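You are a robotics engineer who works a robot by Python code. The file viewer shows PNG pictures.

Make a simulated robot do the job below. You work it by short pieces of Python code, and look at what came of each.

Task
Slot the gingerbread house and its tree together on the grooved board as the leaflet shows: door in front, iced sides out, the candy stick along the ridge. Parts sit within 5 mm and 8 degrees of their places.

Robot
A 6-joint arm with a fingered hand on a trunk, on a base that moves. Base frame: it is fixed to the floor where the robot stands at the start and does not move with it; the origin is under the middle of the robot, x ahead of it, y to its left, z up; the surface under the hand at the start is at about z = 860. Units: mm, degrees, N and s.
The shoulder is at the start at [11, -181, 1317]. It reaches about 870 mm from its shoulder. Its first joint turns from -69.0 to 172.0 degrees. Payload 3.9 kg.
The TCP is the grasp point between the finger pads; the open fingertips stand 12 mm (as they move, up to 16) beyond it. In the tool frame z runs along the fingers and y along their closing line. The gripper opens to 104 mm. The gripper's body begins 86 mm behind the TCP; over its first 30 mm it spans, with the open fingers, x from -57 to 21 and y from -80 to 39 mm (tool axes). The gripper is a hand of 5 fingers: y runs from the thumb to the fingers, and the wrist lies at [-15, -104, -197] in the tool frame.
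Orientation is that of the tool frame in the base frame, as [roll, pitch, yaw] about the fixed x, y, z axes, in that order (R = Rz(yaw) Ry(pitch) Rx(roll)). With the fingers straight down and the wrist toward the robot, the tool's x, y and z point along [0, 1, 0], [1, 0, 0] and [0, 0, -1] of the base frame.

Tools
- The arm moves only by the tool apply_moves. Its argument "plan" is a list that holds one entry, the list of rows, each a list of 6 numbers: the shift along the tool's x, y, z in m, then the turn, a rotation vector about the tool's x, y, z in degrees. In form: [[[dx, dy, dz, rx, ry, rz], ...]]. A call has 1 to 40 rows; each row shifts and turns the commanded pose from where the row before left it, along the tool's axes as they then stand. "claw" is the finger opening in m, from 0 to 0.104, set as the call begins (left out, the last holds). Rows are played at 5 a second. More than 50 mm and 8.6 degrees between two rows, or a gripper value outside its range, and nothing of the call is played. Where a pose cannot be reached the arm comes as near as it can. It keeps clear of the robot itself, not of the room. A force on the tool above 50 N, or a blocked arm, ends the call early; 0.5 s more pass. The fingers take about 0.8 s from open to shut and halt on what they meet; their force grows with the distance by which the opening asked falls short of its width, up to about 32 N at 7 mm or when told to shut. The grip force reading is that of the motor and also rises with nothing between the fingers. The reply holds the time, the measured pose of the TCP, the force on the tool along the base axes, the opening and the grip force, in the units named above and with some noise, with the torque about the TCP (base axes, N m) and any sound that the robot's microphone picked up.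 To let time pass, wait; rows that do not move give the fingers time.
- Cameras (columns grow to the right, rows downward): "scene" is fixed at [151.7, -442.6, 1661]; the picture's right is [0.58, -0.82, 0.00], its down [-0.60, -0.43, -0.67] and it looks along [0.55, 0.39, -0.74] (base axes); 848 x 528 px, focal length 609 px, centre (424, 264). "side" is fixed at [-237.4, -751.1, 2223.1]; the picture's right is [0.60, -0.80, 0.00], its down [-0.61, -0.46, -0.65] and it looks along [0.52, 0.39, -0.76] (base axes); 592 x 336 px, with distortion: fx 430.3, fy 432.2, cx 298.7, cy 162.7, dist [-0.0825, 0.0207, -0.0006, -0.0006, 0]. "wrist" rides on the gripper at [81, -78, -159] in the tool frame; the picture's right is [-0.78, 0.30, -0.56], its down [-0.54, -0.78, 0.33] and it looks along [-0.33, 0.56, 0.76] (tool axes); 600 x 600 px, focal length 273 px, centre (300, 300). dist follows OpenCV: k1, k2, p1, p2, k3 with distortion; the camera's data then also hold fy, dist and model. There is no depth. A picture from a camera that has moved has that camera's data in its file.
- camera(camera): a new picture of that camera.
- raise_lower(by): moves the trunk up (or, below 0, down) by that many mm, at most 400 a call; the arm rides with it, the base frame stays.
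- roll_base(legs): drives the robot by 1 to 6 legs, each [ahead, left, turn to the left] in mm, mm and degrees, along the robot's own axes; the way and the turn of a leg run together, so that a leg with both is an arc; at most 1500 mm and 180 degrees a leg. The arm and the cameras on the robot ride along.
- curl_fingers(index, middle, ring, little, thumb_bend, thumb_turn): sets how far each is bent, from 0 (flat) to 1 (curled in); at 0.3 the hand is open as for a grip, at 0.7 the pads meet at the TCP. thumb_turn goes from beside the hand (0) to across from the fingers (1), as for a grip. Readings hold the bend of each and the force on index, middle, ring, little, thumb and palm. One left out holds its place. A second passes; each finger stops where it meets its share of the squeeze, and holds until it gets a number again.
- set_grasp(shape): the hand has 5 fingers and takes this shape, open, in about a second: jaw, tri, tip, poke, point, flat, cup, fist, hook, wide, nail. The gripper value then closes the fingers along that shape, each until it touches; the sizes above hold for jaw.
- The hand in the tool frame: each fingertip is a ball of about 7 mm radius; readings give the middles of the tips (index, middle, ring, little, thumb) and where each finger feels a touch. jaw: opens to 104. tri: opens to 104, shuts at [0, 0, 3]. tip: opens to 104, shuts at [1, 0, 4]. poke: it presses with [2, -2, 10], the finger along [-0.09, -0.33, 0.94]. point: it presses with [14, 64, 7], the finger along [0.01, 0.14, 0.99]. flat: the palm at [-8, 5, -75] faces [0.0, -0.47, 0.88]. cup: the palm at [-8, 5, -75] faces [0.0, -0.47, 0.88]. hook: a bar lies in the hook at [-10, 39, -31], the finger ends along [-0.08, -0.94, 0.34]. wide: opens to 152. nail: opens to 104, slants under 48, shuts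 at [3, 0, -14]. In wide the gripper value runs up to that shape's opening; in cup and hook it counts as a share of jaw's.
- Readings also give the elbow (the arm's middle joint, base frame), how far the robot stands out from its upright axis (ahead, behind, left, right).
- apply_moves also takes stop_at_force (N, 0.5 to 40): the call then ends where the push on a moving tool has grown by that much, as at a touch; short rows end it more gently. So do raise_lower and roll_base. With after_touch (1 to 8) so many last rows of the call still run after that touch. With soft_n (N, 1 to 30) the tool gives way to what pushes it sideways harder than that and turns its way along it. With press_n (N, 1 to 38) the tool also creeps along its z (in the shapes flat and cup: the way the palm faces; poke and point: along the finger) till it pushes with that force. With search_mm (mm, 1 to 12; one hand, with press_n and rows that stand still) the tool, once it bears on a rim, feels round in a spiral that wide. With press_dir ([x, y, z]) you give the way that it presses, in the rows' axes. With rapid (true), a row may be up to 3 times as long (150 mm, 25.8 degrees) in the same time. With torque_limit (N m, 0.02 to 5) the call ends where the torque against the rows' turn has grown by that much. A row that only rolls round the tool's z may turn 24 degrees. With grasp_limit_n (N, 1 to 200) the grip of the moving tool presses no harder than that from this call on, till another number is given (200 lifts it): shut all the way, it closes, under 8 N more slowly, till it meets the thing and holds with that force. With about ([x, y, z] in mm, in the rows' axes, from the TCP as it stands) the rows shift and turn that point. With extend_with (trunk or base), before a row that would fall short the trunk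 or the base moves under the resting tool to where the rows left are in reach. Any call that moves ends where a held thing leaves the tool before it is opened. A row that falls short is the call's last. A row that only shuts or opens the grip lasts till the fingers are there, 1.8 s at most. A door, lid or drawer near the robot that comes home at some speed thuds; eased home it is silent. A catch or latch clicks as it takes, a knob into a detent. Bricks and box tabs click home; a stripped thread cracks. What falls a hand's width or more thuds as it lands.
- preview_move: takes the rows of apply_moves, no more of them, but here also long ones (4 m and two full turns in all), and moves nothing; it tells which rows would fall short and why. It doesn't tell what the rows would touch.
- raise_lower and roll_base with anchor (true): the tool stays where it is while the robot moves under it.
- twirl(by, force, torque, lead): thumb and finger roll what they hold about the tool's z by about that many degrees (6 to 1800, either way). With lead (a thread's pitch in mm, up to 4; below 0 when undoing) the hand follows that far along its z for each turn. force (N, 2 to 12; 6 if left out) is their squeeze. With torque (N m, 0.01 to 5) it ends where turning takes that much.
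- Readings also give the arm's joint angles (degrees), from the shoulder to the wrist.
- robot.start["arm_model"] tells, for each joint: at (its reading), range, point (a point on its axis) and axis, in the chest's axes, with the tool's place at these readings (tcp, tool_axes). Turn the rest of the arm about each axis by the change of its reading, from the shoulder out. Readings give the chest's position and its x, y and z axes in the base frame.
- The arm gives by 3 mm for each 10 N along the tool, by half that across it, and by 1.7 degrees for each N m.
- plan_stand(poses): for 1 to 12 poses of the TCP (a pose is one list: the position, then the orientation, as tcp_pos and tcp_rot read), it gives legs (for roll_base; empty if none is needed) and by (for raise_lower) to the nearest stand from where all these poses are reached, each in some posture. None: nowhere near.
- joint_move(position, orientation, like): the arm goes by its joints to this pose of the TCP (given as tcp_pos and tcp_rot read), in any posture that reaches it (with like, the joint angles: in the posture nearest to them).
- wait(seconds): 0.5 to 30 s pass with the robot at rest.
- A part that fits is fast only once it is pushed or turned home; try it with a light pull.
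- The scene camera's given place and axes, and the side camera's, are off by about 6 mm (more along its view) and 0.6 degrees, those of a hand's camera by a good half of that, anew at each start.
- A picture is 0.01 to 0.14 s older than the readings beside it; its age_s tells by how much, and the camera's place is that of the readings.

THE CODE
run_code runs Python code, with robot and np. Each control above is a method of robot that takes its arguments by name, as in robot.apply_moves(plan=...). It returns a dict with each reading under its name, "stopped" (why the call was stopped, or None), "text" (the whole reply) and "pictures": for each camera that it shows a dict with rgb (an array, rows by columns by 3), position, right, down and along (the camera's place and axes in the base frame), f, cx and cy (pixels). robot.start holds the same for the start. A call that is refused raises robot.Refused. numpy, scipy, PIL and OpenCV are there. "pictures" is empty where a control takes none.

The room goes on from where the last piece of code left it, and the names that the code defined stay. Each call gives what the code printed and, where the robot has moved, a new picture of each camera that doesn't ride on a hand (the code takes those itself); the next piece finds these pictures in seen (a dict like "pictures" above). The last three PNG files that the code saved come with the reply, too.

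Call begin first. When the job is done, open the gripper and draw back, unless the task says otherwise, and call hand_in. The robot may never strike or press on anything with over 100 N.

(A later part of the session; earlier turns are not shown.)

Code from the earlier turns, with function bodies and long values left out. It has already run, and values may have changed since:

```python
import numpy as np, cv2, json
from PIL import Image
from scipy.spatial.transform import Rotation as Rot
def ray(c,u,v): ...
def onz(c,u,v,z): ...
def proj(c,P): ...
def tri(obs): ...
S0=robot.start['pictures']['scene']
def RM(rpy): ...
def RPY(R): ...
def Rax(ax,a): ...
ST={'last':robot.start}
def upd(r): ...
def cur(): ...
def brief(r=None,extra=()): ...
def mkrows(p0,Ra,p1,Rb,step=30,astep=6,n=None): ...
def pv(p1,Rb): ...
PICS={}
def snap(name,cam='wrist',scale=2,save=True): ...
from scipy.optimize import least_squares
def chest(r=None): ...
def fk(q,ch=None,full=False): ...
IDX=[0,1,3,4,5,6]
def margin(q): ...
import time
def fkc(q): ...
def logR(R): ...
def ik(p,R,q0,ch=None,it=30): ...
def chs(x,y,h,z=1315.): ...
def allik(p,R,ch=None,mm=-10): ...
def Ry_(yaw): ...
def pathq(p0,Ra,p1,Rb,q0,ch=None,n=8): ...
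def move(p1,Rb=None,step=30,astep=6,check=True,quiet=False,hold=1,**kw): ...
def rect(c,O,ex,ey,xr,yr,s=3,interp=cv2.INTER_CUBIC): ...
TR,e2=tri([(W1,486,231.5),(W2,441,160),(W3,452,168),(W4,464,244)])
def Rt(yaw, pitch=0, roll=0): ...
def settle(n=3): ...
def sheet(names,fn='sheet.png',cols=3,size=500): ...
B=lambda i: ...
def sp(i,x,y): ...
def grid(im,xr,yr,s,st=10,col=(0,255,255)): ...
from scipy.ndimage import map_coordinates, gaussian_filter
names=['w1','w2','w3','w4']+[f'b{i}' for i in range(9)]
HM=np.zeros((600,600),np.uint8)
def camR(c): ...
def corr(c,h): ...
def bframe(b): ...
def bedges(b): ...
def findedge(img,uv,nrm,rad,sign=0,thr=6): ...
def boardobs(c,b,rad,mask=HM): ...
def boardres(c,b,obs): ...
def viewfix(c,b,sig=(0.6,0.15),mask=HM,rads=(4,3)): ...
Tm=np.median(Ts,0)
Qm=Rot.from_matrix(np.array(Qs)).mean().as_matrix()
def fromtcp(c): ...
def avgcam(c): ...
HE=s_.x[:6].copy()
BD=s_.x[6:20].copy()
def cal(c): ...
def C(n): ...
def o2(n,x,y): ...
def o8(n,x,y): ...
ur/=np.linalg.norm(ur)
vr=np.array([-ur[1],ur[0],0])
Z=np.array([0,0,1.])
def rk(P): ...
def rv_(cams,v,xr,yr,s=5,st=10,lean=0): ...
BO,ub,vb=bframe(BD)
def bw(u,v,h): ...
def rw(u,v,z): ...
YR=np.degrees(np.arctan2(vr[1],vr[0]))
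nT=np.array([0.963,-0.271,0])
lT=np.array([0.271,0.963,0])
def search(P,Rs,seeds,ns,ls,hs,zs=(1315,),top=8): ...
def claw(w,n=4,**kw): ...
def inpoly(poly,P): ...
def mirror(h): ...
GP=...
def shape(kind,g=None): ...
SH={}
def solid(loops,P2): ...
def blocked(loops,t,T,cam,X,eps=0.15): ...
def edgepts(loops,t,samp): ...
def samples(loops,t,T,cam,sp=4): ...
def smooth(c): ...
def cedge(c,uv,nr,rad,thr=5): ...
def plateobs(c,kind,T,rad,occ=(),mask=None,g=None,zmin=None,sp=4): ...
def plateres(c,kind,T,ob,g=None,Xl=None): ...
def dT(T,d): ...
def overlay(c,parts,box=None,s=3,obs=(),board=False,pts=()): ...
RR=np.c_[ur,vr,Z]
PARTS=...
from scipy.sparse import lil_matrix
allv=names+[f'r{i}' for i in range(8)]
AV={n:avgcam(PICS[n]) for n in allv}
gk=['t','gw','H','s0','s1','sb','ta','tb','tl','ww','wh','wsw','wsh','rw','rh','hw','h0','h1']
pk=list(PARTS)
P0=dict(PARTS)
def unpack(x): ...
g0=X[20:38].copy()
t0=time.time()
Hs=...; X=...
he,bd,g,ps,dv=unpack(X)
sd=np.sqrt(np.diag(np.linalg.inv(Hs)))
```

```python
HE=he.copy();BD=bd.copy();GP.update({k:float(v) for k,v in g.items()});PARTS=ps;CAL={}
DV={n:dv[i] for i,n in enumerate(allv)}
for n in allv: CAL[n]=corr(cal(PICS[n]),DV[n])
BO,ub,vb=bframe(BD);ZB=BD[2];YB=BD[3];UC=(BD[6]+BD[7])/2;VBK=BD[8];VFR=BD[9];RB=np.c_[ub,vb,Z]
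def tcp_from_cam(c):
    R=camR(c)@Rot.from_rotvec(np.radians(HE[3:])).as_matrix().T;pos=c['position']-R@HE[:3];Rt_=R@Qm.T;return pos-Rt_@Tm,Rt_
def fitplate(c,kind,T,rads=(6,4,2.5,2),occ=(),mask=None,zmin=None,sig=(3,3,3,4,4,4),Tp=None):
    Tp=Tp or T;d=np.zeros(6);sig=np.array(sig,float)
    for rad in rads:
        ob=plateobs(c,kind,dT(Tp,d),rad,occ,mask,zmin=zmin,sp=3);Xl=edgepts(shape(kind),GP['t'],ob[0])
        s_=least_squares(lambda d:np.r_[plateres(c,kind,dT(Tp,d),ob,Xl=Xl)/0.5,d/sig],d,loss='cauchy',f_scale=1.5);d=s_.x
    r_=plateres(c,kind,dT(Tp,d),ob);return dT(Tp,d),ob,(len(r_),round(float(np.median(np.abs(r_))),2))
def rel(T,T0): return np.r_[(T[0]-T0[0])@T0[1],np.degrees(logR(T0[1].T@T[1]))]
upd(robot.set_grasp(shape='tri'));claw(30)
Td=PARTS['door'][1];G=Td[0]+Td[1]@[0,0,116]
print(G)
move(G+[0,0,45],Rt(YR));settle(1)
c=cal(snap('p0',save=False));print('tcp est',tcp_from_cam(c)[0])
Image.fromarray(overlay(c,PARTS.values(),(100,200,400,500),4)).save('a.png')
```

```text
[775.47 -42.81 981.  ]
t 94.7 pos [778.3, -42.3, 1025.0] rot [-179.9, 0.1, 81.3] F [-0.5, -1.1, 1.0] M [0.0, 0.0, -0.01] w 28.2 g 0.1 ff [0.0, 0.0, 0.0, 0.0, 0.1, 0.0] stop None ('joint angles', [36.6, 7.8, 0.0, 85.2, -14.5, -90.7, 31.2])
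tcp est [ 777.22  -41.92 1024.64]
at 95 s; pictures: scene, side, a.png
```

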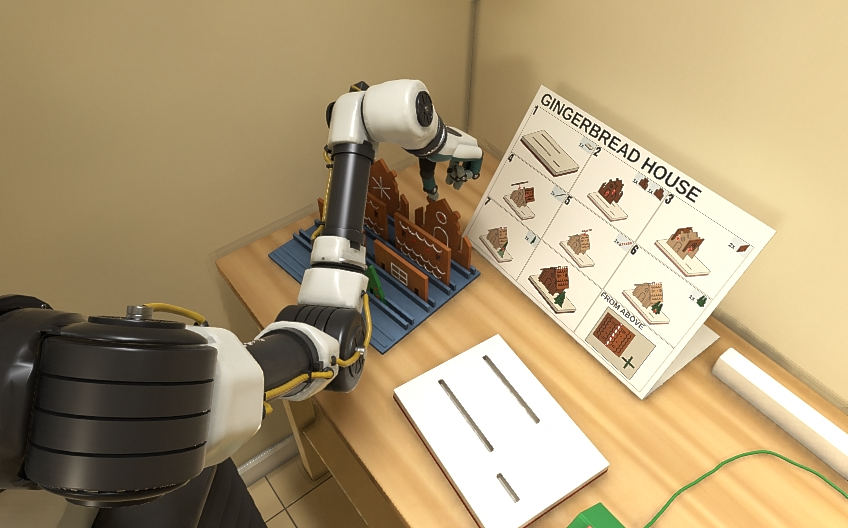

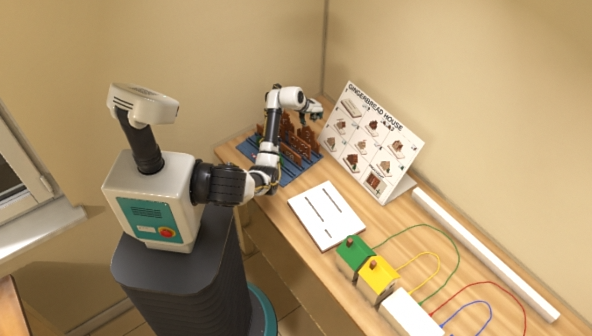

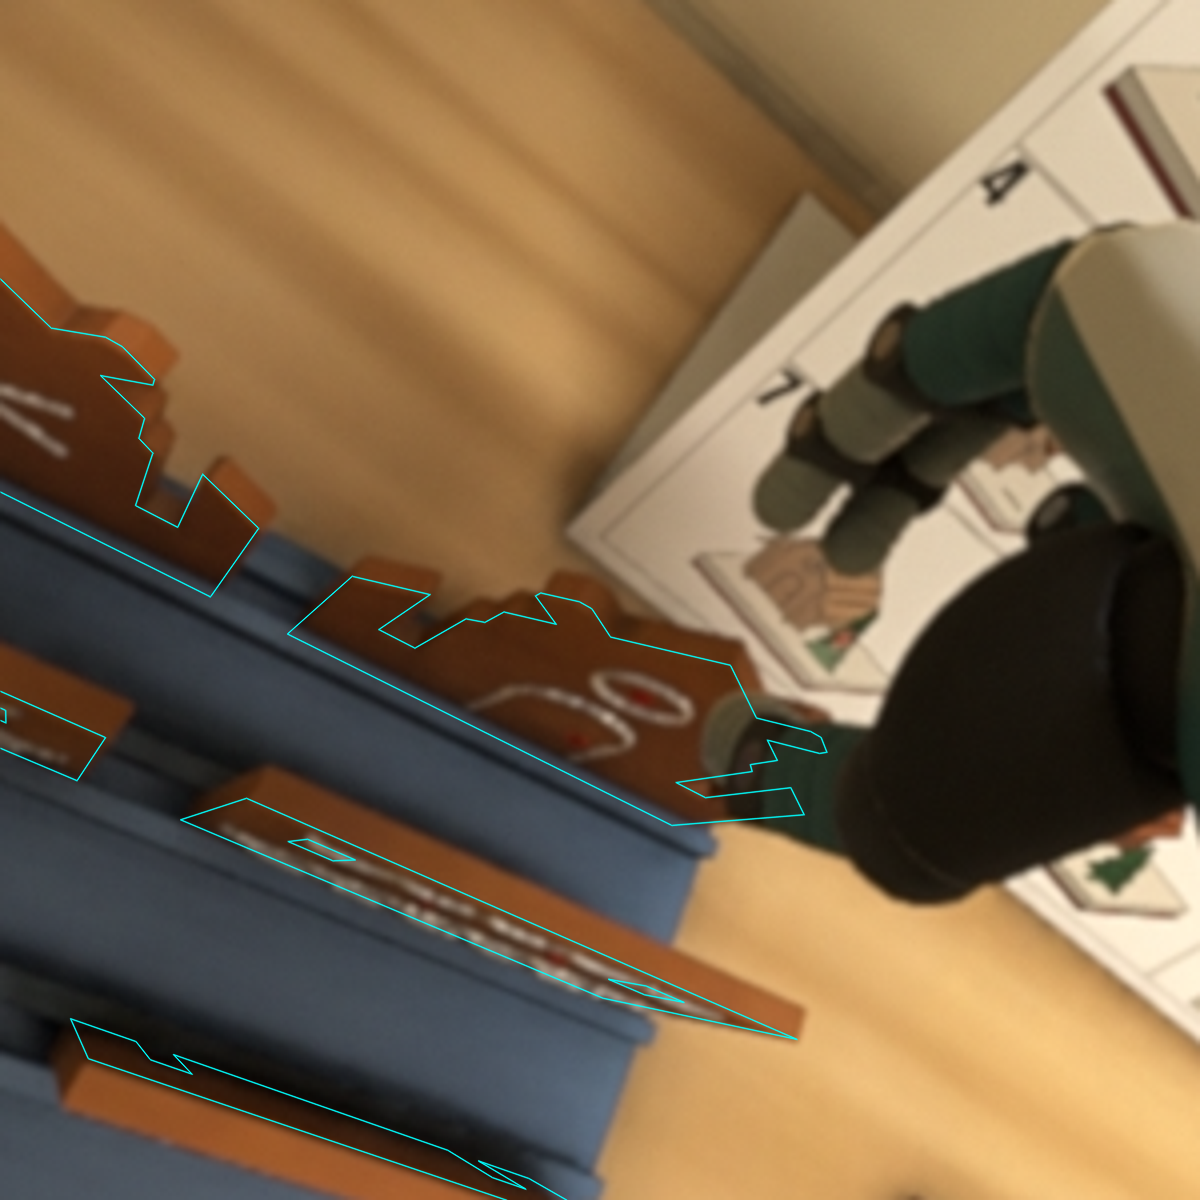

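```python
def est(name='t'):
    c=cal(snap(name,save=False));return tcp_from_cam(c)+(c,)
def relmove(dp,dR=None,about=None,step=20,astep=4,hold=1,quiet=False,n=None,**kw):
    "world-frame shift dp and world-frame turn dR (about the world point 'about', default TCP)"
    p0,Ra=cur();dR=np.eye(3) if dR is None else dR
    p1=p0+np.array(dp,float) if about is None else about+dR@(p0-about)+np.array(dp,float)
    rows=mkrows(p0,Ra,p1,dR@Ra,step,astep,n)+[[0.]*6]*hold
    r=upd(robot.apply_moves(plan=[rows],**kw))
    if 'out of reach' in r['text']: print('!! OUT OF REACH')
    if not quiet: brief(r)
    return r
def fine(p,R,tol=0.6,n=2):
    for i in range(n):
        settle(1);pe,Re,c=est();d=np.array(p)-pe;a=np.degrees(logR(R@Re.T));print(' fine err',d,a)
        if np.linalg.norm(d)<tol and np.linalg.norm(a)<0.25: break
        relmove(d,R@Re.T,quiet=True)
G=Td[0]+Td[1]@[0,1.1,117]
fine(G+[0,0,42],Rt(YR))
r=relmove([0,0,-42],step=10,stop_at_force=4)
settle(1);pe,Re,c=est('p1');print(pe-G)
if not r['stopped']:
    r=claw(0,8,grasp_limit_n=14);print(r['text'])
c=cal(snap('p2',save=False))
Image.fromarray(overlay(c,PARTS.values(),(130,230,400,500),5)).save('a.png')
```

```text
fine err [-0.62 -0.96 -0.78] [ 0.2  -0.02 -0.08]
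 fine err [ 0.86 -0.3  -0.28] [ 0.23 -0.11  0.45]
t 99.3 pos [777.3, -42.8, 981.8] rot [179.8, -0.1, 81.4] F [0.2, 0.4, -0.8] M [0.02, 0.03, 0.0] w 28.2 g 0.0 ff [0.0, 0.0, 0.0, 0.0, 0.0, 0.0] stop None
[ 0.65 -0.4  -0.42]
clock: 102.4
tcp_pos: [777.3, -43.3, 981.8]
tcp_rot: [179.6, -0.1, 81.2]
contact_force: [-0.7, -0.2, -0.5]
mean force: [0.25, 0.22, 0.08]
moment: [-0.03, -0.01, -0.07]
gripper_width: 1.6
grip_force: 14.4
shape: tri
bend: [0.7, 0.7, 1.0, 1.0, 0.68, 1.0]
finger forces: [9.9, 4.5, 0.0, 0.0, 14.2, 0.0]
fingertips: [[10.9, 5.0, 3.8], [-10.0, 6.1, 3.3], [-24.8, -5.9, -64.1], [-37.1, -5.9, -69.6], [0.4, -10.5, 2.9]]
touch: [[10.9, 1.1, 2.9], [-10.2, 1.9, 3.1], -, -, [0.0, -6.1, 2.7]]
joint angles: [32.6, 7.8, 0.0, 82.9, -14.4, -84.4, 33.6]
elbow: [396.9, -119.5, 1058.1]
joints allow a turn about the tool's z of: [80.0, -120.0]
trunk travel left (down, up): [-420.0, 37.0]
robot x, y, heading: [98.6, -25.0, 30.0]
stands out: [623.0, 320.0, 284.0, 412.0]
chest position: [76.6, -46.6, 1317.4]
chest axes: [[0.868, 0.4966, -0.0057], [-0.4965, 0.868, 0.0026], [0.0063, 0.0006, 1.0]]
at 102 s; pictures: scene, side, a.png
```

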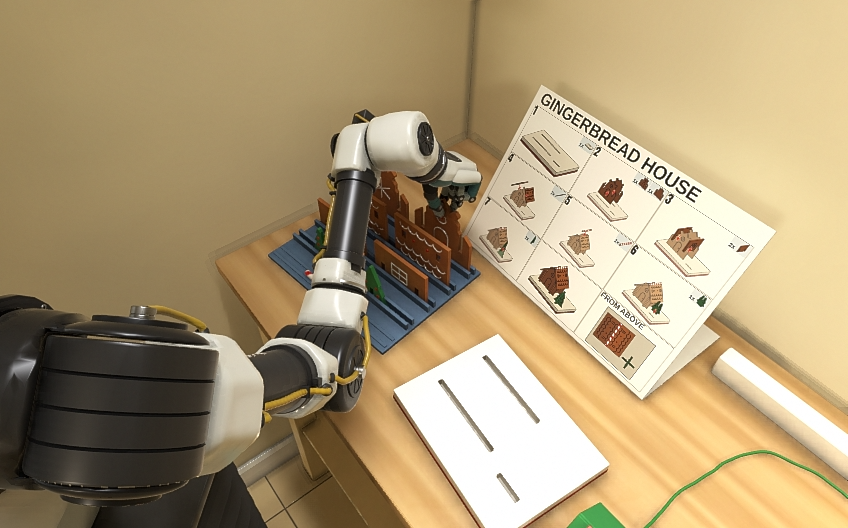

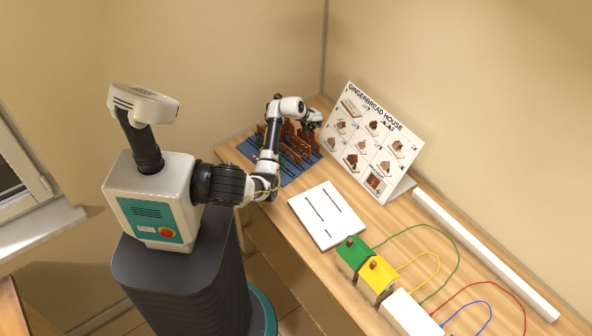

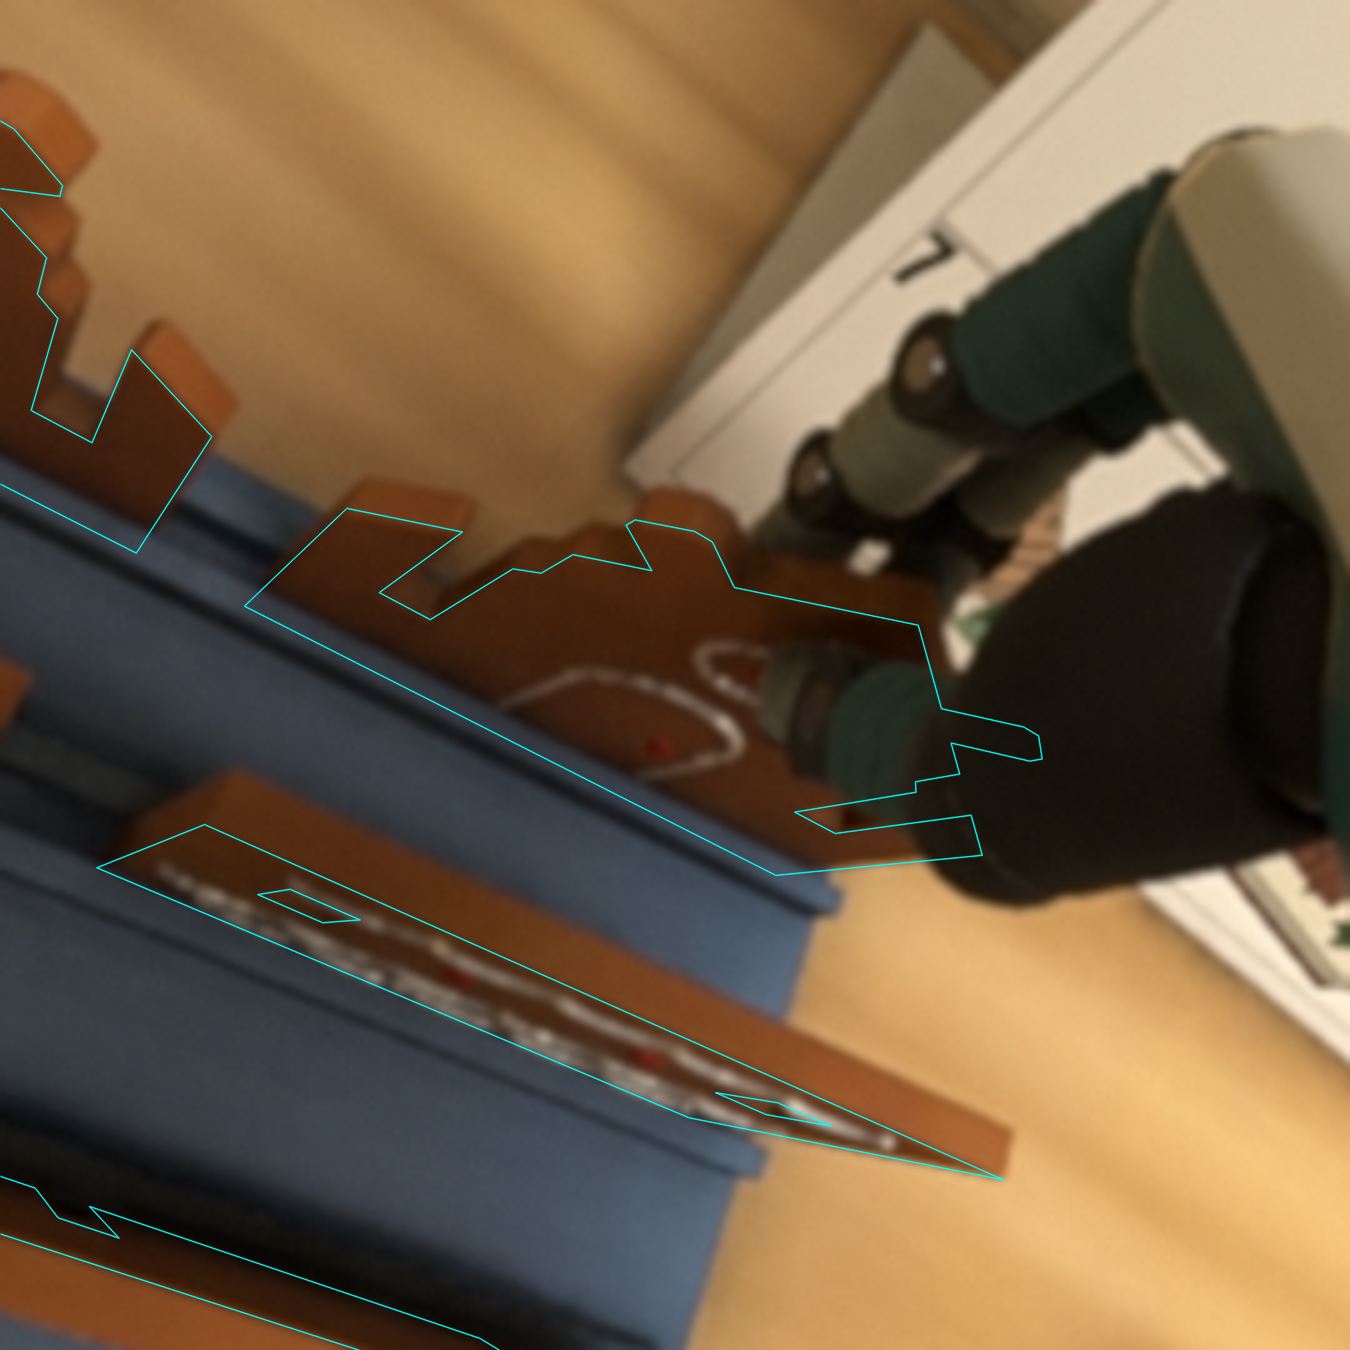

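```python
HMC=np.zeros((600,600),np.uint8)
cv2.fillPoly(HMC,[np.array([(600,600),(470,600),(455,490),(420,440),(392,405),(350,415),(325,412),(308,397),(285,385),(278,368),(283,355),(300,355),(322,357),(318,345),(276,340),(285,312),(310,285),(345,258),(375,250),(405,250),(560,360),(600,360)])],1)
def inhand(c,T):
    p,R=tcp_from_cam(c);return (R.T@(T[0]-p),R.T@T[1])
def fromhand(c,Th):
    p,R=tcp_from_cam(c);return (p+R@Th[0],R@Th[1])
c=C('p2');T,ob,q_=fitplate(c,'gable',Td,mask=HMC,zmin=890,rads=(3,2));print(rel(T,Td),q_)
TH=inhand(c,T);print(TH)
r=relmove([0,0,25],step=5,stop_at_force=6)
r=relmove([0,0,45],step=10)
settle(2);print(ST['last']['text'])
pe,Re,c=est('p3');T0=fromhand(c,TH)
T,ob,q_=fitplate(c,'gable',T0,mask=HMC,rads=(8,6,4,2.5,2));print(rel(T,T0),q_)
Image.fromarray(overlay(c,[('gable',T)],(130,260,380,460),6,obs=[ob])).save('a.png')
```

```text
[-0.15 -0.01 -1.47 -0.14  0.46  0.48] (69, 0.16)
(array([  0.45,  -2.15, 117.99]), array([[-1.  ,  0.01, -0.  ],
       [ 0.01,  1.  ,  0.  ],
       [ 0.  ,  0.  , -1.  ]]))
t 103.9 pos [777.3, -45.6, 1007.1] rot [179.8, -0.2, 81.3] F [-0.3, 0.5, -0.7] M [0.0, -0.01, 0.03] w 1.5 g 14.1 ff [7.9, 5.4, 0.0, 0.0, 13.3, 0.0] stop None
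t 105.3 pos [775.1, -44.1, 1053.3] rot [179.7, -0.2, 81.3] F [-0.7, 0.3, -0.8] M [-0.01, 0.01, 0.02] w 1.5 g 14.1 ff [7.8, 5.5, 0.0, 0.1, 13.2, 0.0] stop None
clock: 106.3
tcp_pos: [775.2, -44.1, 1052.9]
tcp_rot: [179.8, -0.2, 81.2]
contact_force: [0.3, 0.0, -1.1]
mean force: [-0.3, -0.3, -0.64]
moment: [-0.02, -0.01, -0.04]
gripper_width: 1.4
grip_force: 13.8
shape: tri
bend: [0.7, 0.7, 1.0, 1.0, 0.68, 1.0]
finger forces: [7.9, 5.0, 0.1, 0.0, 13.0, 0.0]
fingertips: [[7.9, 5.3, 3.5], [-8.6, 7.0, 3.1], [-25.3, -4.7, -65.2], [-36.7, -6.0, -71.1], [0.5, -10.7, 2.7]]
touch: [[8.2, 1.3, 4.5], [-9.3, 1.9, 4.4], -, -, [-0.1, -5.1, 3.2]]
joint angles: [38.6, 8.4, 0.0, 87.3, -13.9, -94.2, 30.1]
elbow: [418.2, -110.0, 1078.9]
trunk travel left (down, up): [-420.0, 37.0]
robot x, y, heading: [98.6, -25.0, 30.0]
stands out: [623.0, 320.0, 284.0, 412.0]
chest position: [76.8, -46.4, 1317.5]
chest axes: [[0.868, 0.4966, -0.0059], [-0.4966, 0.868, 0.0025], [0.0064, 0.0007, 1.0]]
[ 2.44 -2.09  1.57 -0.98 -1.09  2.56] (121, 0.17)
at 106 s; pictures: scene, side, a.png
```

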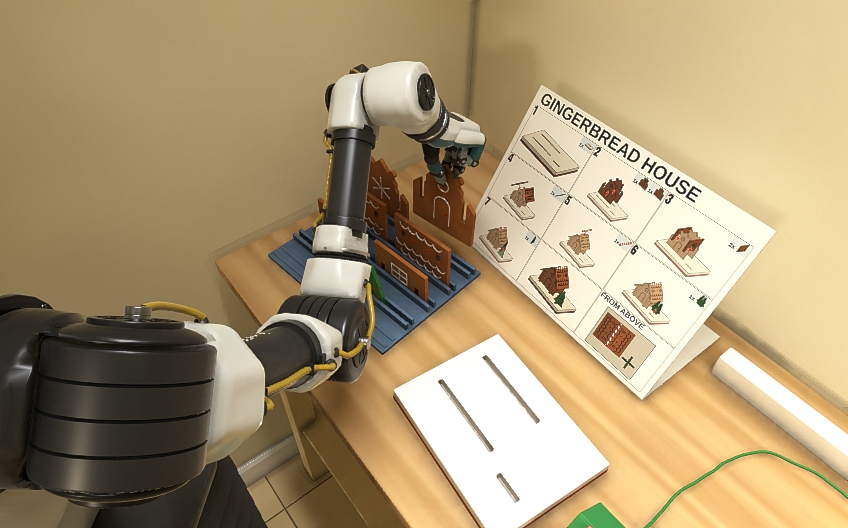

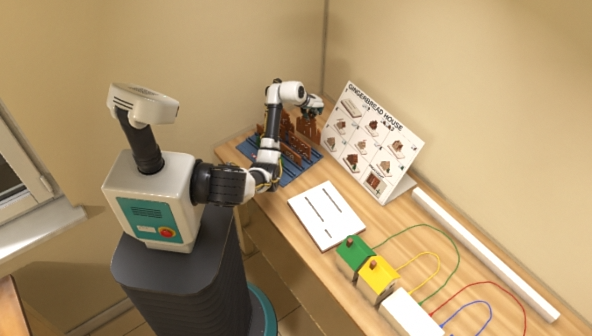

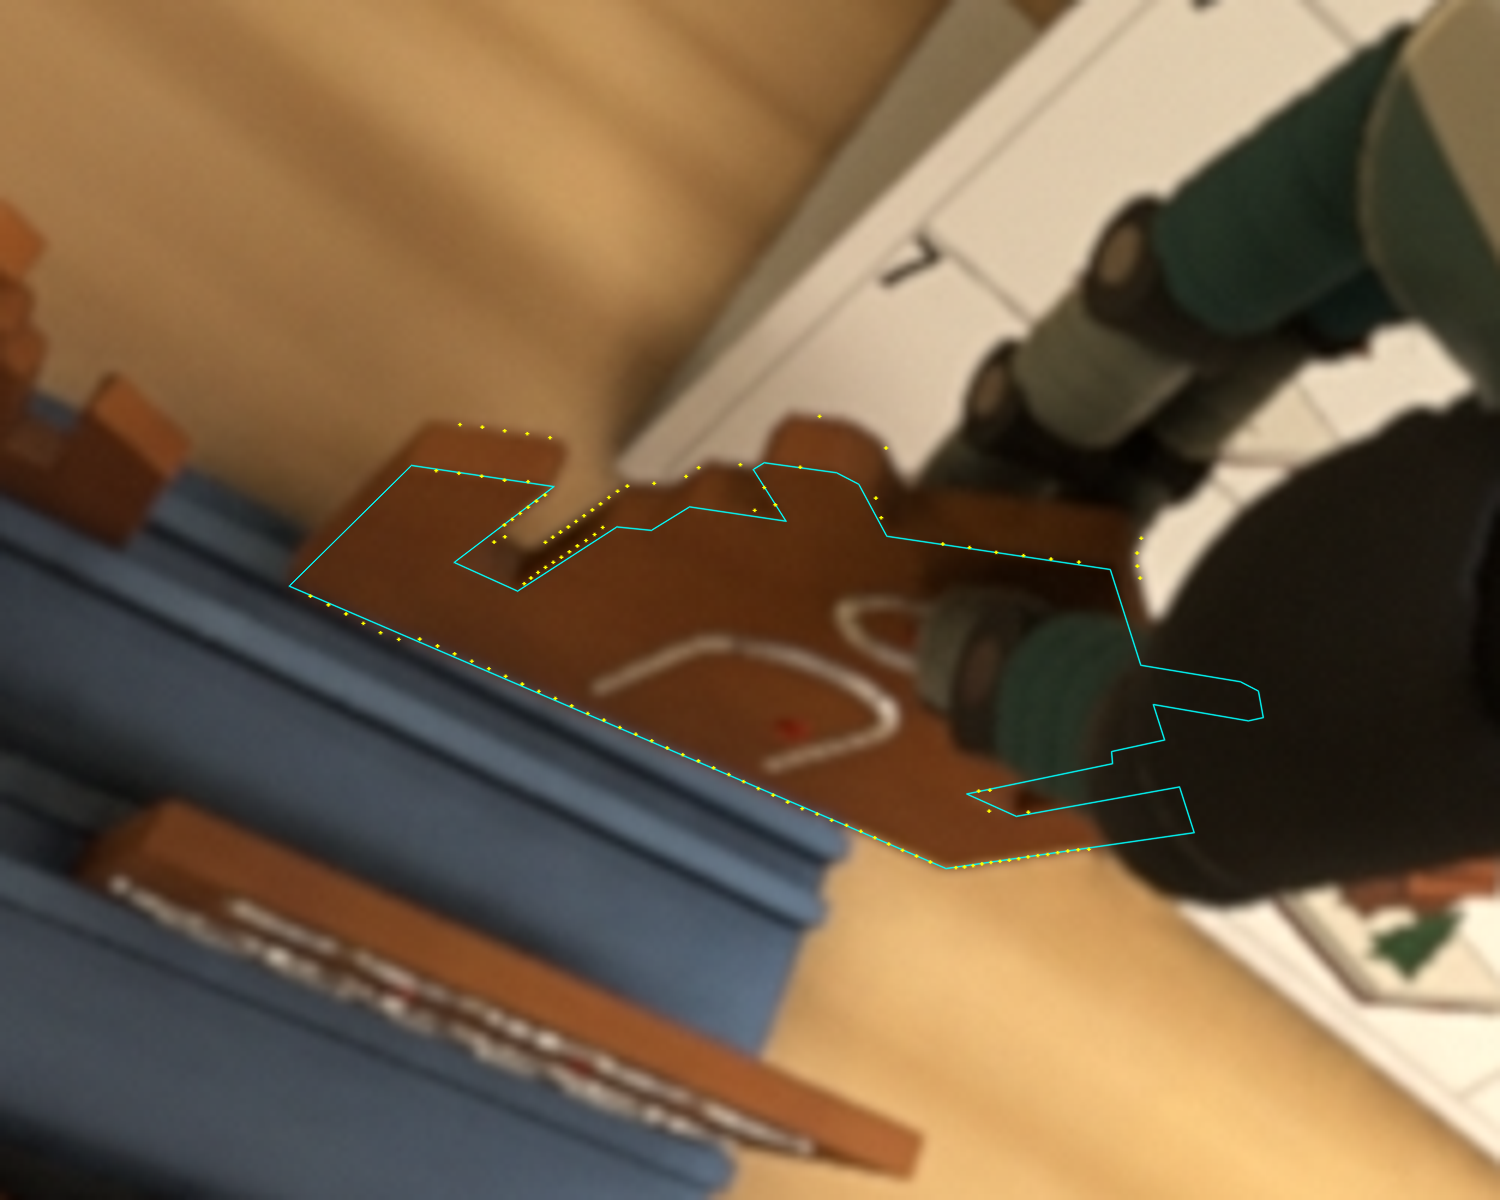

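```python
S1=seen['scene'];S1=dict(S1);S0=dict(S0);smooth(S0);smooth(S1)
HS=np.zeros(6)
# start from point matches
Pm=[bw(0,0,0),bw(BD[4],0,0),bw(0,-BD[5],0),PARTS['door'][1][0]+RR@[0,0,GP['H']],PARTS['snow'][1][0]+RR@[0,0,GP['H']],TR]
um=np.array([(498.5,334.5),(608.5,464.5),(394,388),(443.2,198.5),(381,158.5),(775,231)])
HS=least_squares(lambda h:np.r_[(proj(corr(S0,h),np.array(Pm))-um).ravel(),h[:3]/6,h[3:]/0.6],HS).x;print(HS)
for rad in (3,2,2):
    ob=boardobs(corr(S1,HS),BD,3,None);op={k:plateobs(corr(S0,HS),*PARTS[k],rad,[PARTS[j] for j in pk if j!=k],None,zmin=893,sp=4) for k in pk}
    s_=least_squares(lambda h:np.concatenate([boardres(corr(S1,h),BD,ob)*2]+[plateres(corr(S0,h),*PARTS[k],op[k]) for k in pk]+[h[:3]/15,h[3:]/1.5]),HS,loss='cauchy',f_scale=0.5);HS=s_.x;print(HS,np.median(np.abs(s_.fun)))
def scene(name='s'):
    c=dict(robot.camera(camera='scene')['pictures']['scene']);smooth(c);c=corr(c,HS);CAL[name]=c;return c
cs=corr(S1,HS);Tw=T
Image.fromarray(overlay(cs,[('gable',T)]+[PARTS[k] for k in pk if k!='door'],(360,140,620,480),4,board=True)).save('a.png')
Image.fromarray(grid(rect(cs,T[0]-T[1][:,1]*3.4,T[1][:,0],T[1][:,2],(-80,80),(-20,150),6),(-80,80),(-20,150),6)).save('b.png')
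```

```text
[ 5.88  2.28 -1.58  0.11 -0.09 -0.3 ]
[ 4.05 -2.46 -0.77 -0.16  0.03 -0.38] 0.1069387445525402
[ 4.15 -2.6  -0.8  -0.17  0.02 -0.37] 0.09993514553596654
[ 4.17 -2.6  -0.8  -0.17  0.02 -0.37] 0.10008089434739251
at 106 s; pictures: a.png, b.png
```

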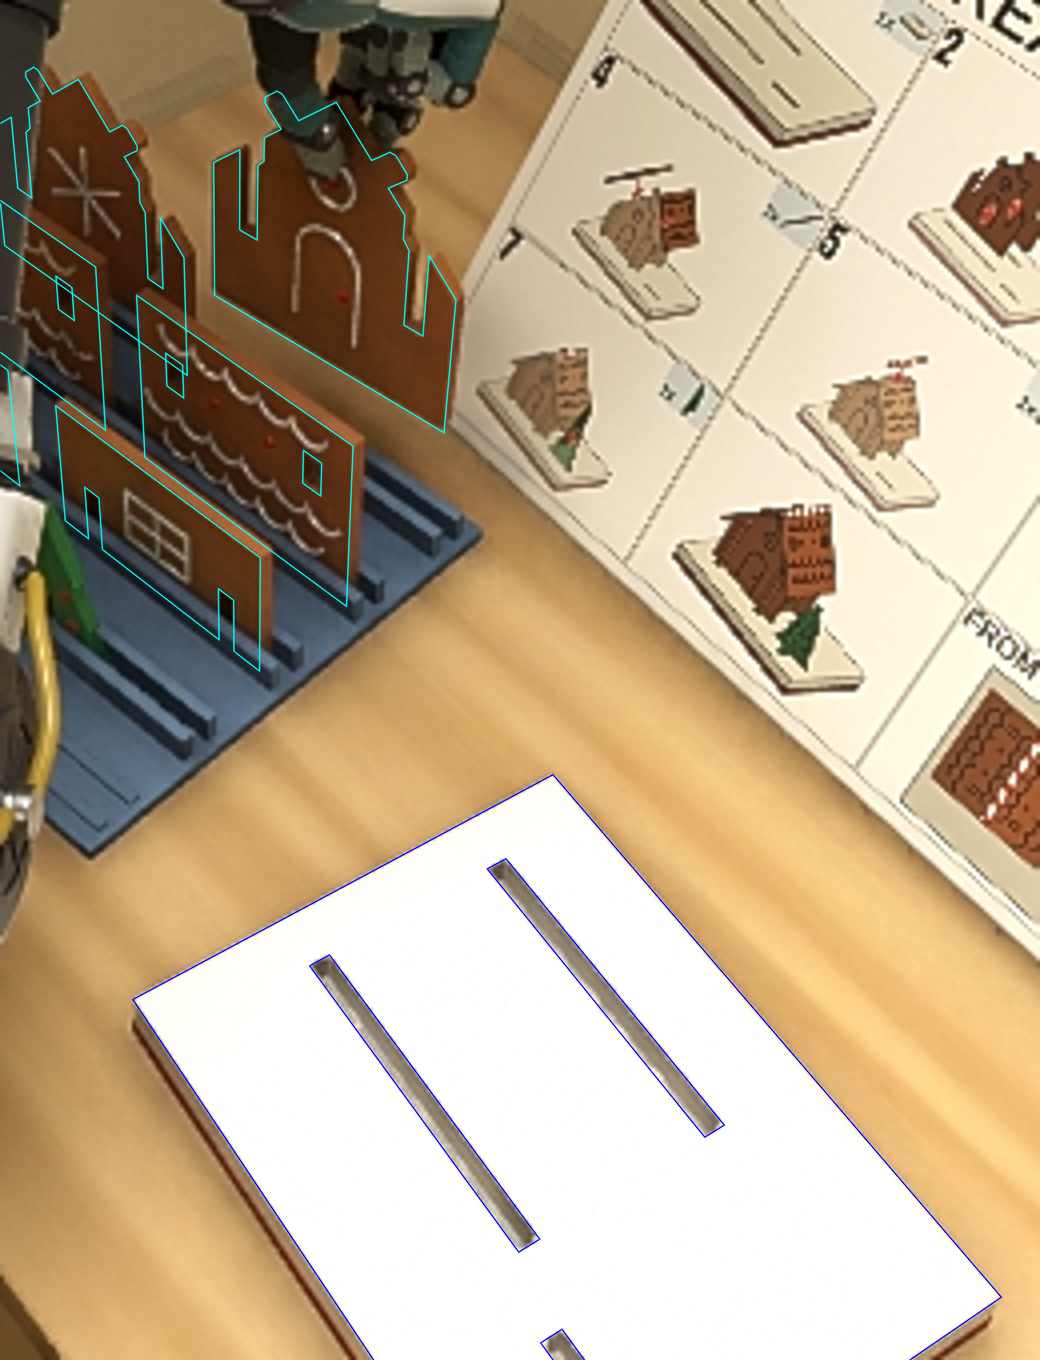

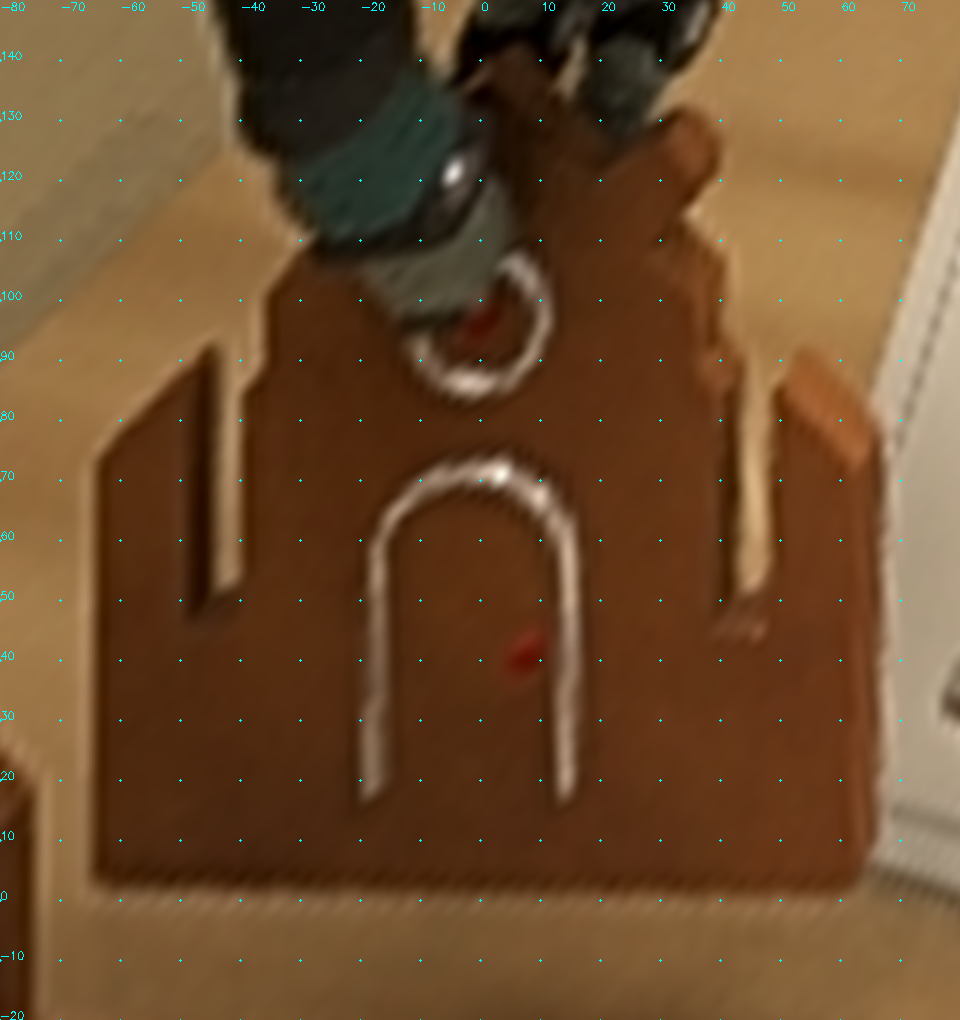

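```python
dz=1.7
for k in ('H','sb','wh','wsh','rh'): GP[k]-=dz
GP.update(t=7.0,gw=63.6,ww=59.7,rw=61.8)
PARTS={k:(v[0],(v[1][0]+v[1][1]@[0,0,dz],v[1][1])) for k,v in PARTS.items()}
def fit2(views,kind,T,rads=(6,4,2.5,2),occ=(),sig=(3,3,3,4,4,4),zmin=None,wn=(0.5,0.07)):
    "views: list of (cam,mask); the first may be off by its pose noise; returns the plate pose in the world and the corrected first camera"
    d=np.zeros(12);sig=np.r_[sig,[wn[0]]*3,[wn[1]]*3]
    def cams(d): return [corr(views[0][0],d[6:])]+[v[0] for v in views[1:]]
    for v in views: smooth(v[0])
    for rad in rads:
        obs=[plateobs(c,kind,dT(T,d),rad if i==0 else max(2,rad*0.7),occ,views[i][1],zmin=zmin,sp=3) for i,c in enumerate(cams(d))];Xl=[edgepts(shape(kind),GP['t'],o[0]) for o in obs]
        d=least_squares(lambda d:np.concatenate([plateres(c,kind,dT(T,d),o,Xl=x)/0.5 for c,o,x in zip(cams(d),obs,Xl)]+[d/sig]),d,loss='cauchy',f_scale=1.5).x
    q=[(len(o[0]),round(float(np.median(np.abs(plateres(c,kind,dT(T,d),o)))),2) if len(o[0]) else 0) for c,o in zip(cams(d),obs)]
    return dT(T,d),cams(d)[0],obs,q,d[6:]
T1=(T[0]+T[1]@[0,0,dz],T[1])
T2,cw,obs,q_,dc=fit2([(c,HMC),(cs,None)],'gable',T1);print(rel(T2,T1),q_,dc)
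T3,ob,q_=fitplate(c,'gable',T2,mask=HMC,rads=(2,2));print(rel(T3,T2),q_)
TH=inhand(cw,T2);print(TH[0],np.degrees(logR(TH[1]@np.diag([-1,1,-1]))))
def stands(poses,q0,ns,ls,hs,zs=(1317,),top=8):
    res=[]
    for n_ in ns:
      for l_ in ls:
        b=n_*nT+l_*lT
        for h in hs:
          for z in zs:
            ch=chs(b[0],b[1],h,z);q=np.array(q0,float);mm=999;el=[]
            for p,R in poses:
                q,e=ik(p,R,q,ch,it=20)
                if e>1: mm=-999;break
                mm=min(mm,margin(q),abs(q[5])*2,(q[3]-10));el.append(fk(q,ch,True)[2][3])
                if mm<0:break
            if mm>0: res.append((round(mm),n_,l_,h,z,(round(b[0]),round(b[1])),[int(a) for a in q[IDX]],[int(a) for a in el[-1]]))
    res.sort(reverse=True)
    for r_ in res[:top]: print(r_)
    return res
_=stands([(bw(UC,VFR,180),Rt(YB)),(bw(UC,VFR,105),Rt(YB))],[27,8,0,101,8,-90,1.5],[-50,0,50,100],[0,-100,-200],[-20,-10,0,10,20])
```

```text
[-1.28 -0.06 -0.3  -0.17  0.49  0.01] [(121, 0.22), (148, 0.08)] [-0.28 -0.36 -0.32  0.01 -0.01  0.07]
[ 0.9  -0.08 -0.5  -0.11 -0.12  0.08] (121, 0.18)
[ -1.41  -4.41 115.22] [ 1.45 -0.38 -3.17]
(19, -50, 0, 0, 1317, (-48, 14), [30, 0, 89, -13, -85, 19], [158, -164, 1048])
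(17, -50, -100, 10, 1317, (-75, -83), [29, -1, 89, -20, -87, 28], [153, -215, 1045])
(17, -50, -200, 20, 1317, (-102, -179), [31, -1, 85, -25, -88, 37], [154, -266, 1051])
(14, 0, 0, 0, 1317, (0, 0), [23, -2, 101, -15, -89, 17], [170, -163, 1026])
(14, -50, 0, 20, 1317, (-48, 14), [8, 35, 108, 10, -89, 48], [156, -308, 1058])
(14, -50, 0, 10, 1317, (-48, 14), [22, 14, 99, -3, -89, 29], [157, -218, 1034])
(13, 0, -100, 10, 1317, (-27, -96), [22, -5, 100, -24, -90, 25], [164, -209, 1027])
(13, 0, -200, 20, 1317, (-54, -193), [25, -6, 95, -30, -91, 34], [163, -261, 1034])
at 106 s; pictures: none, as the robot has not moved
```

```python
def drive(x,y,h,order='tr',**kw):
    x0,y0,h0=ST['last']['robot x, y, heading'];d=np.array([x-x0,y-y0,0.]);dh=h-h0
    if order=='tr': l=Rax('z',-h0)@d;legs=[[l[0],l[1],0],[0,0,dh]]
    else: l=Rax('z',-h)@d;legs=[[0,0,dh],[l[0],l[1],0]]
    legs=[[float(a) for a in l] for l in legs if abs(l[0])+abs(l[1])>2 or abs(l[2])>0.4]
    if not legs: return ST['last']
    r=upd(robot.roll_base(legs=legs,**kw));brief(r,['robot x, y, heading','joint angles','elbow']);return r
def handfor(Tp,Th): R=Tp[1]@Th[1].T;return Tp[0]-R@Th[0],R
move([775,-44,1100],step=15)
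drive(0,-20,5)
TF=(bw(UC,VFR,0),RB)
p,R=handfor((TF[0]+[0,0,25],RB),TH)
move(p,R,step=15,astep=3)
settle(2)
def look(kind,Tgoal,name='t',occ=(),usescene=True,mask=None,rads=(5,3,2),show=True,box=None,sig=(3,3,3,3,3,3),bmask=None,zmin=None):
    global TH
    mask=HMC if mask is None else mask
    c=cal(snap(name,save=False));smooth(c);T0=fromhand(c,TH)
    bm=(mask if bmask is None else bmask).copy()
    for k2,T2 in list(occ)+[(kind,T0)]:
        pl=shape(k2)[0]
        for y in (-3.5,3.5):
            X=T2[0]+np.c_[pl[:,0],np.full(len(pl),y),pl[:,1]]@T2[1].T
            if ((X-c['position'])@c['along']).min()>10: cv2.fillPoly(bm,[np.clip(proj(c,X),-5000,5000).astype(np.int32)],1)
    bm=cv2.dilate(bm,np.ones((9,9),np.uint8))
    d,e=viewfix(c,BD,sig=(0.7,0.12),mask=bm);c=corr(c,d);T0=fromhand(c,TH);CAL[name]=c
    views=[(c,mask)]+([(scene(),None)] if usescene else [])
    T,cw,obs,q_,dc=fit2(views,kind,T0,rads,occ,sig=sig,wn=(0.25,0.04),zmin=zmin)
    THn=inhand(cw,T);print('board fix',d,round(e,2),'fit',q_,'slip',rel(THn,TH));TH=THn
    print('part rel goal',rel(T,Tgoal))
    if show:
        uv=proj(cw,T[0]+T[1]@[0,0,50])[0];x0=int(np.clip(uv[0]-140,0,320));y0=int(np.clip(uv[1]-140,0,320))
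        a=overlay(cw,[(kind,T)]+list(occ),box or (x0,y0,x0+280,y0+280),3,obs[:1],board=True)
        cs=views[1][0] if usescene else scene();uv=proj(cs,T[0]+T[1]@[0,0,50])[0];x0=int(np.clip(uv[0]-84,0,680));y0=int(np.clip(uv[1]-84,0,360))
        b=overlay(cs,[(kind,T)]+list(occ),(x0,y0,x0+168,y0+168),5,obs[1:],board=True)
        Image.fromarray(np.hstack([a,b])).save('a.png')
    return T
T=look('gable',TF)
```

```text
t 107.5 pos [776.8, -45.3, 1100.7] rot [179.8, -0.2, 81.2] F [0.8, -0.5, -0.2] M [-0.02, -0.01, 0.03] w 1.4 g 14.6 ff [7.9, 5.0, 0.0, 0.1, 13.0, 0.0] stop None ('joint angles', [43.6, 8.6, 0.0, 88.6, -14.0, -100.1, 27.9])
t 110.2 pos [607.7, -325.6, 1099.2] rot [179.7, 0.0, 56.2] F [0.2, 0.0, -0.4] M [0.02, -0.03, 0.01] w 0.7 g 13.9 ff [7.3, 5.3, 0.1, 0.1, 12.5, 0.0] stop None ('robot x, y, heading', [0.8, -22.7, 4.4]) ('joint angles', [43.6, 8.5, 0.0, 88.6, -14.0, -100.1, 27.9]) ('elbow', [273.8, -233.6, 1099.6])
t 112.5 pos [532.2, -250.3, 1024.0] rot [178.5, -0.8, 64.2] F [-0.8, -0.1, -0.5] M [-0.01, 0.05, 0.0] w 0.7 g 13.9 ff [7.7, 5.6, 0.0, 0.0, 13.4, 0.1] stop None ('joint angles', [24.5, -3.1, 0.0, 106.9, -21.1, -95.7, 22.1])
board fix [-0.03  0.22 -0.75  0.05 -0.03 -0.18] 0.23 fit [(132, 0.27), (244, 0.19)] slip [ 0.15 -3.5  -0.67 -1.98 -0.34  2.01]
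part rel goal [-2.96 -2.79 24.75 -1.61  0.43  1.25]
at 114 s; pictures: scene, side, a.png
```

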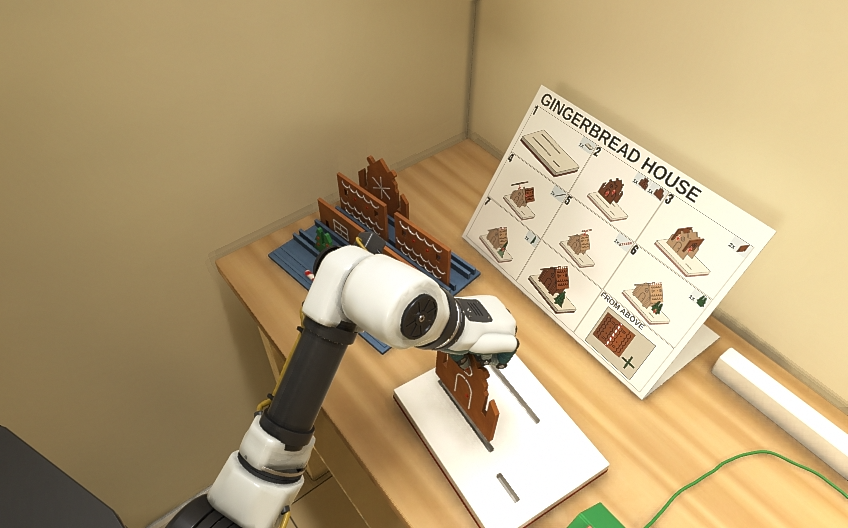

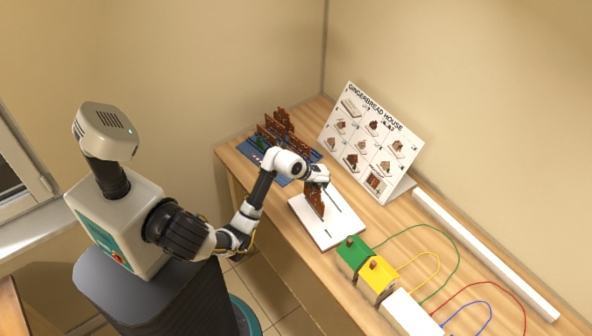

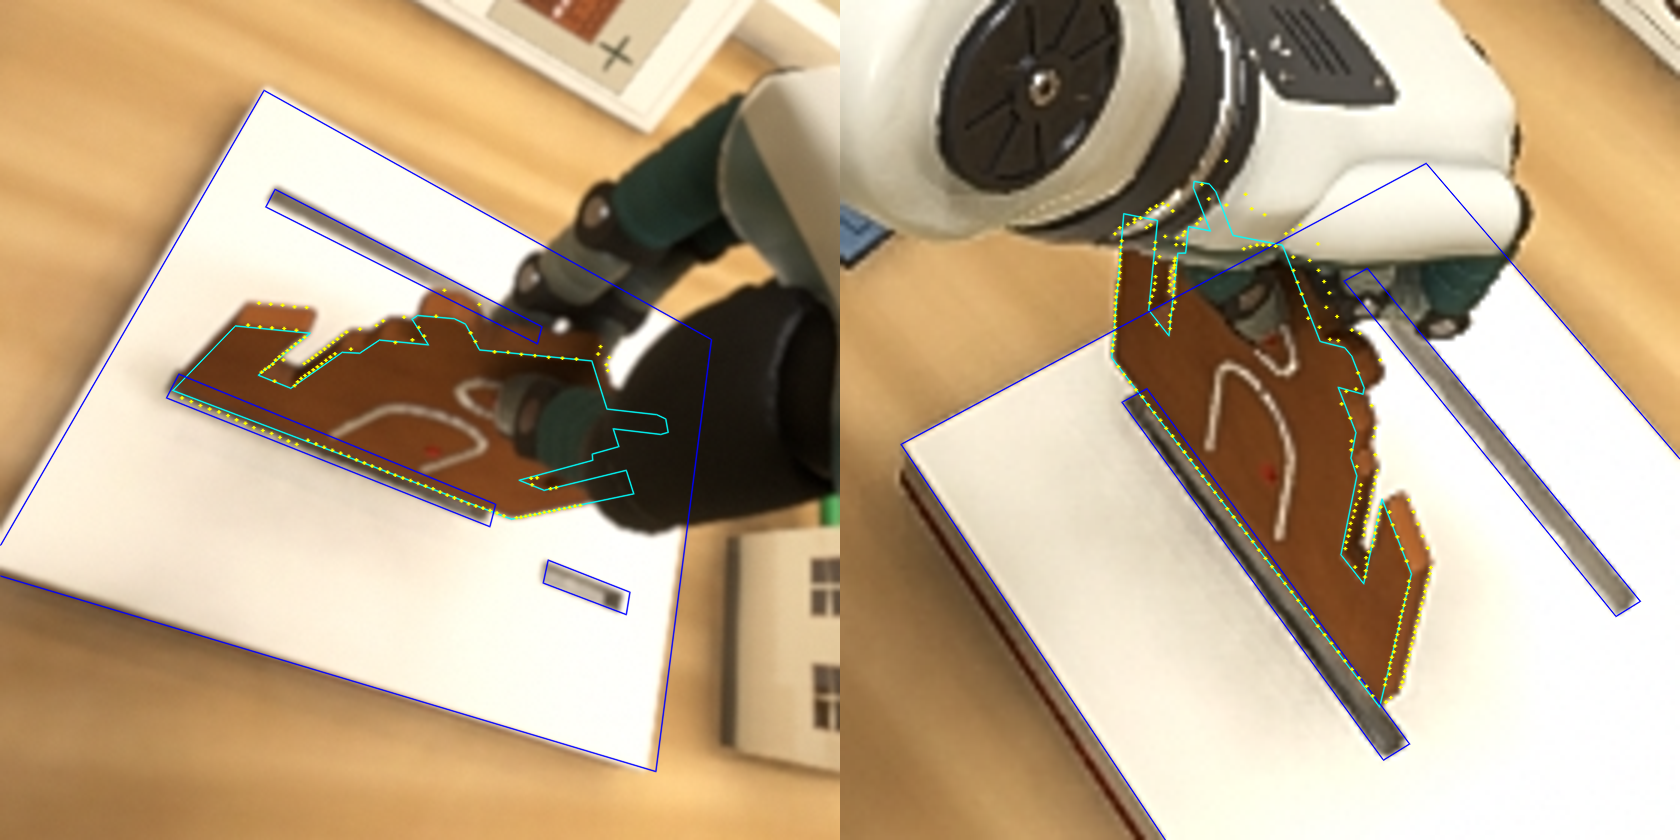

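```python
def steer(T,Tg,**kw):
    return relmove(Tg[0]-T[0],Tg[1]@T[1].T,about=T[0],quiet=True,**kw)
def up(T,h): return (T[0]+np.array([0,0,h]),T[1])
steer(T,up(TF,6),step=10);settle(1)
T=look('gable',TF,show=False)
steer(T,up(TF,4),step=10);settle(1)
T=look('gable',TF);print(ST['last']['fingertips'],ST['last']['finger forces'])
```

```text
board fix [-0.37 -0.17  0.03  0.05 -0.06 -0.06] 0.18 fit [(136, 0.22), (244, 0.33)] slip [ 1.11 -0.38 -0.29 -0.34 -0.44 -1.61]
part rel goal [ 1.89 -2.35  5.5  -0.8  -0.98 -1.01]
board fix [ 0.05 -0.23 -0.41  0.03  0.   -0.08] 0.18 fit [(138, 0.27), (237, 0.36)] slip [-1.38 -1.63 -2.07 -1.27  1.03  0.08]
part rel goal [ 0.58 -1.3   2.64 -1.12  0.85  0.3 ]
[[8.8, 5.9, 4.5], [-8.6, 7.0, 3.1], [-25.3, -4.7, -65.2], [-36.7, -6.0, -71.1], [0.5, -10.7, 2.7]] [8.3, 5.5, 0.1, 0.1, 13.7, 0.0]
at 116 s; pictures: scene, side, a.png
```

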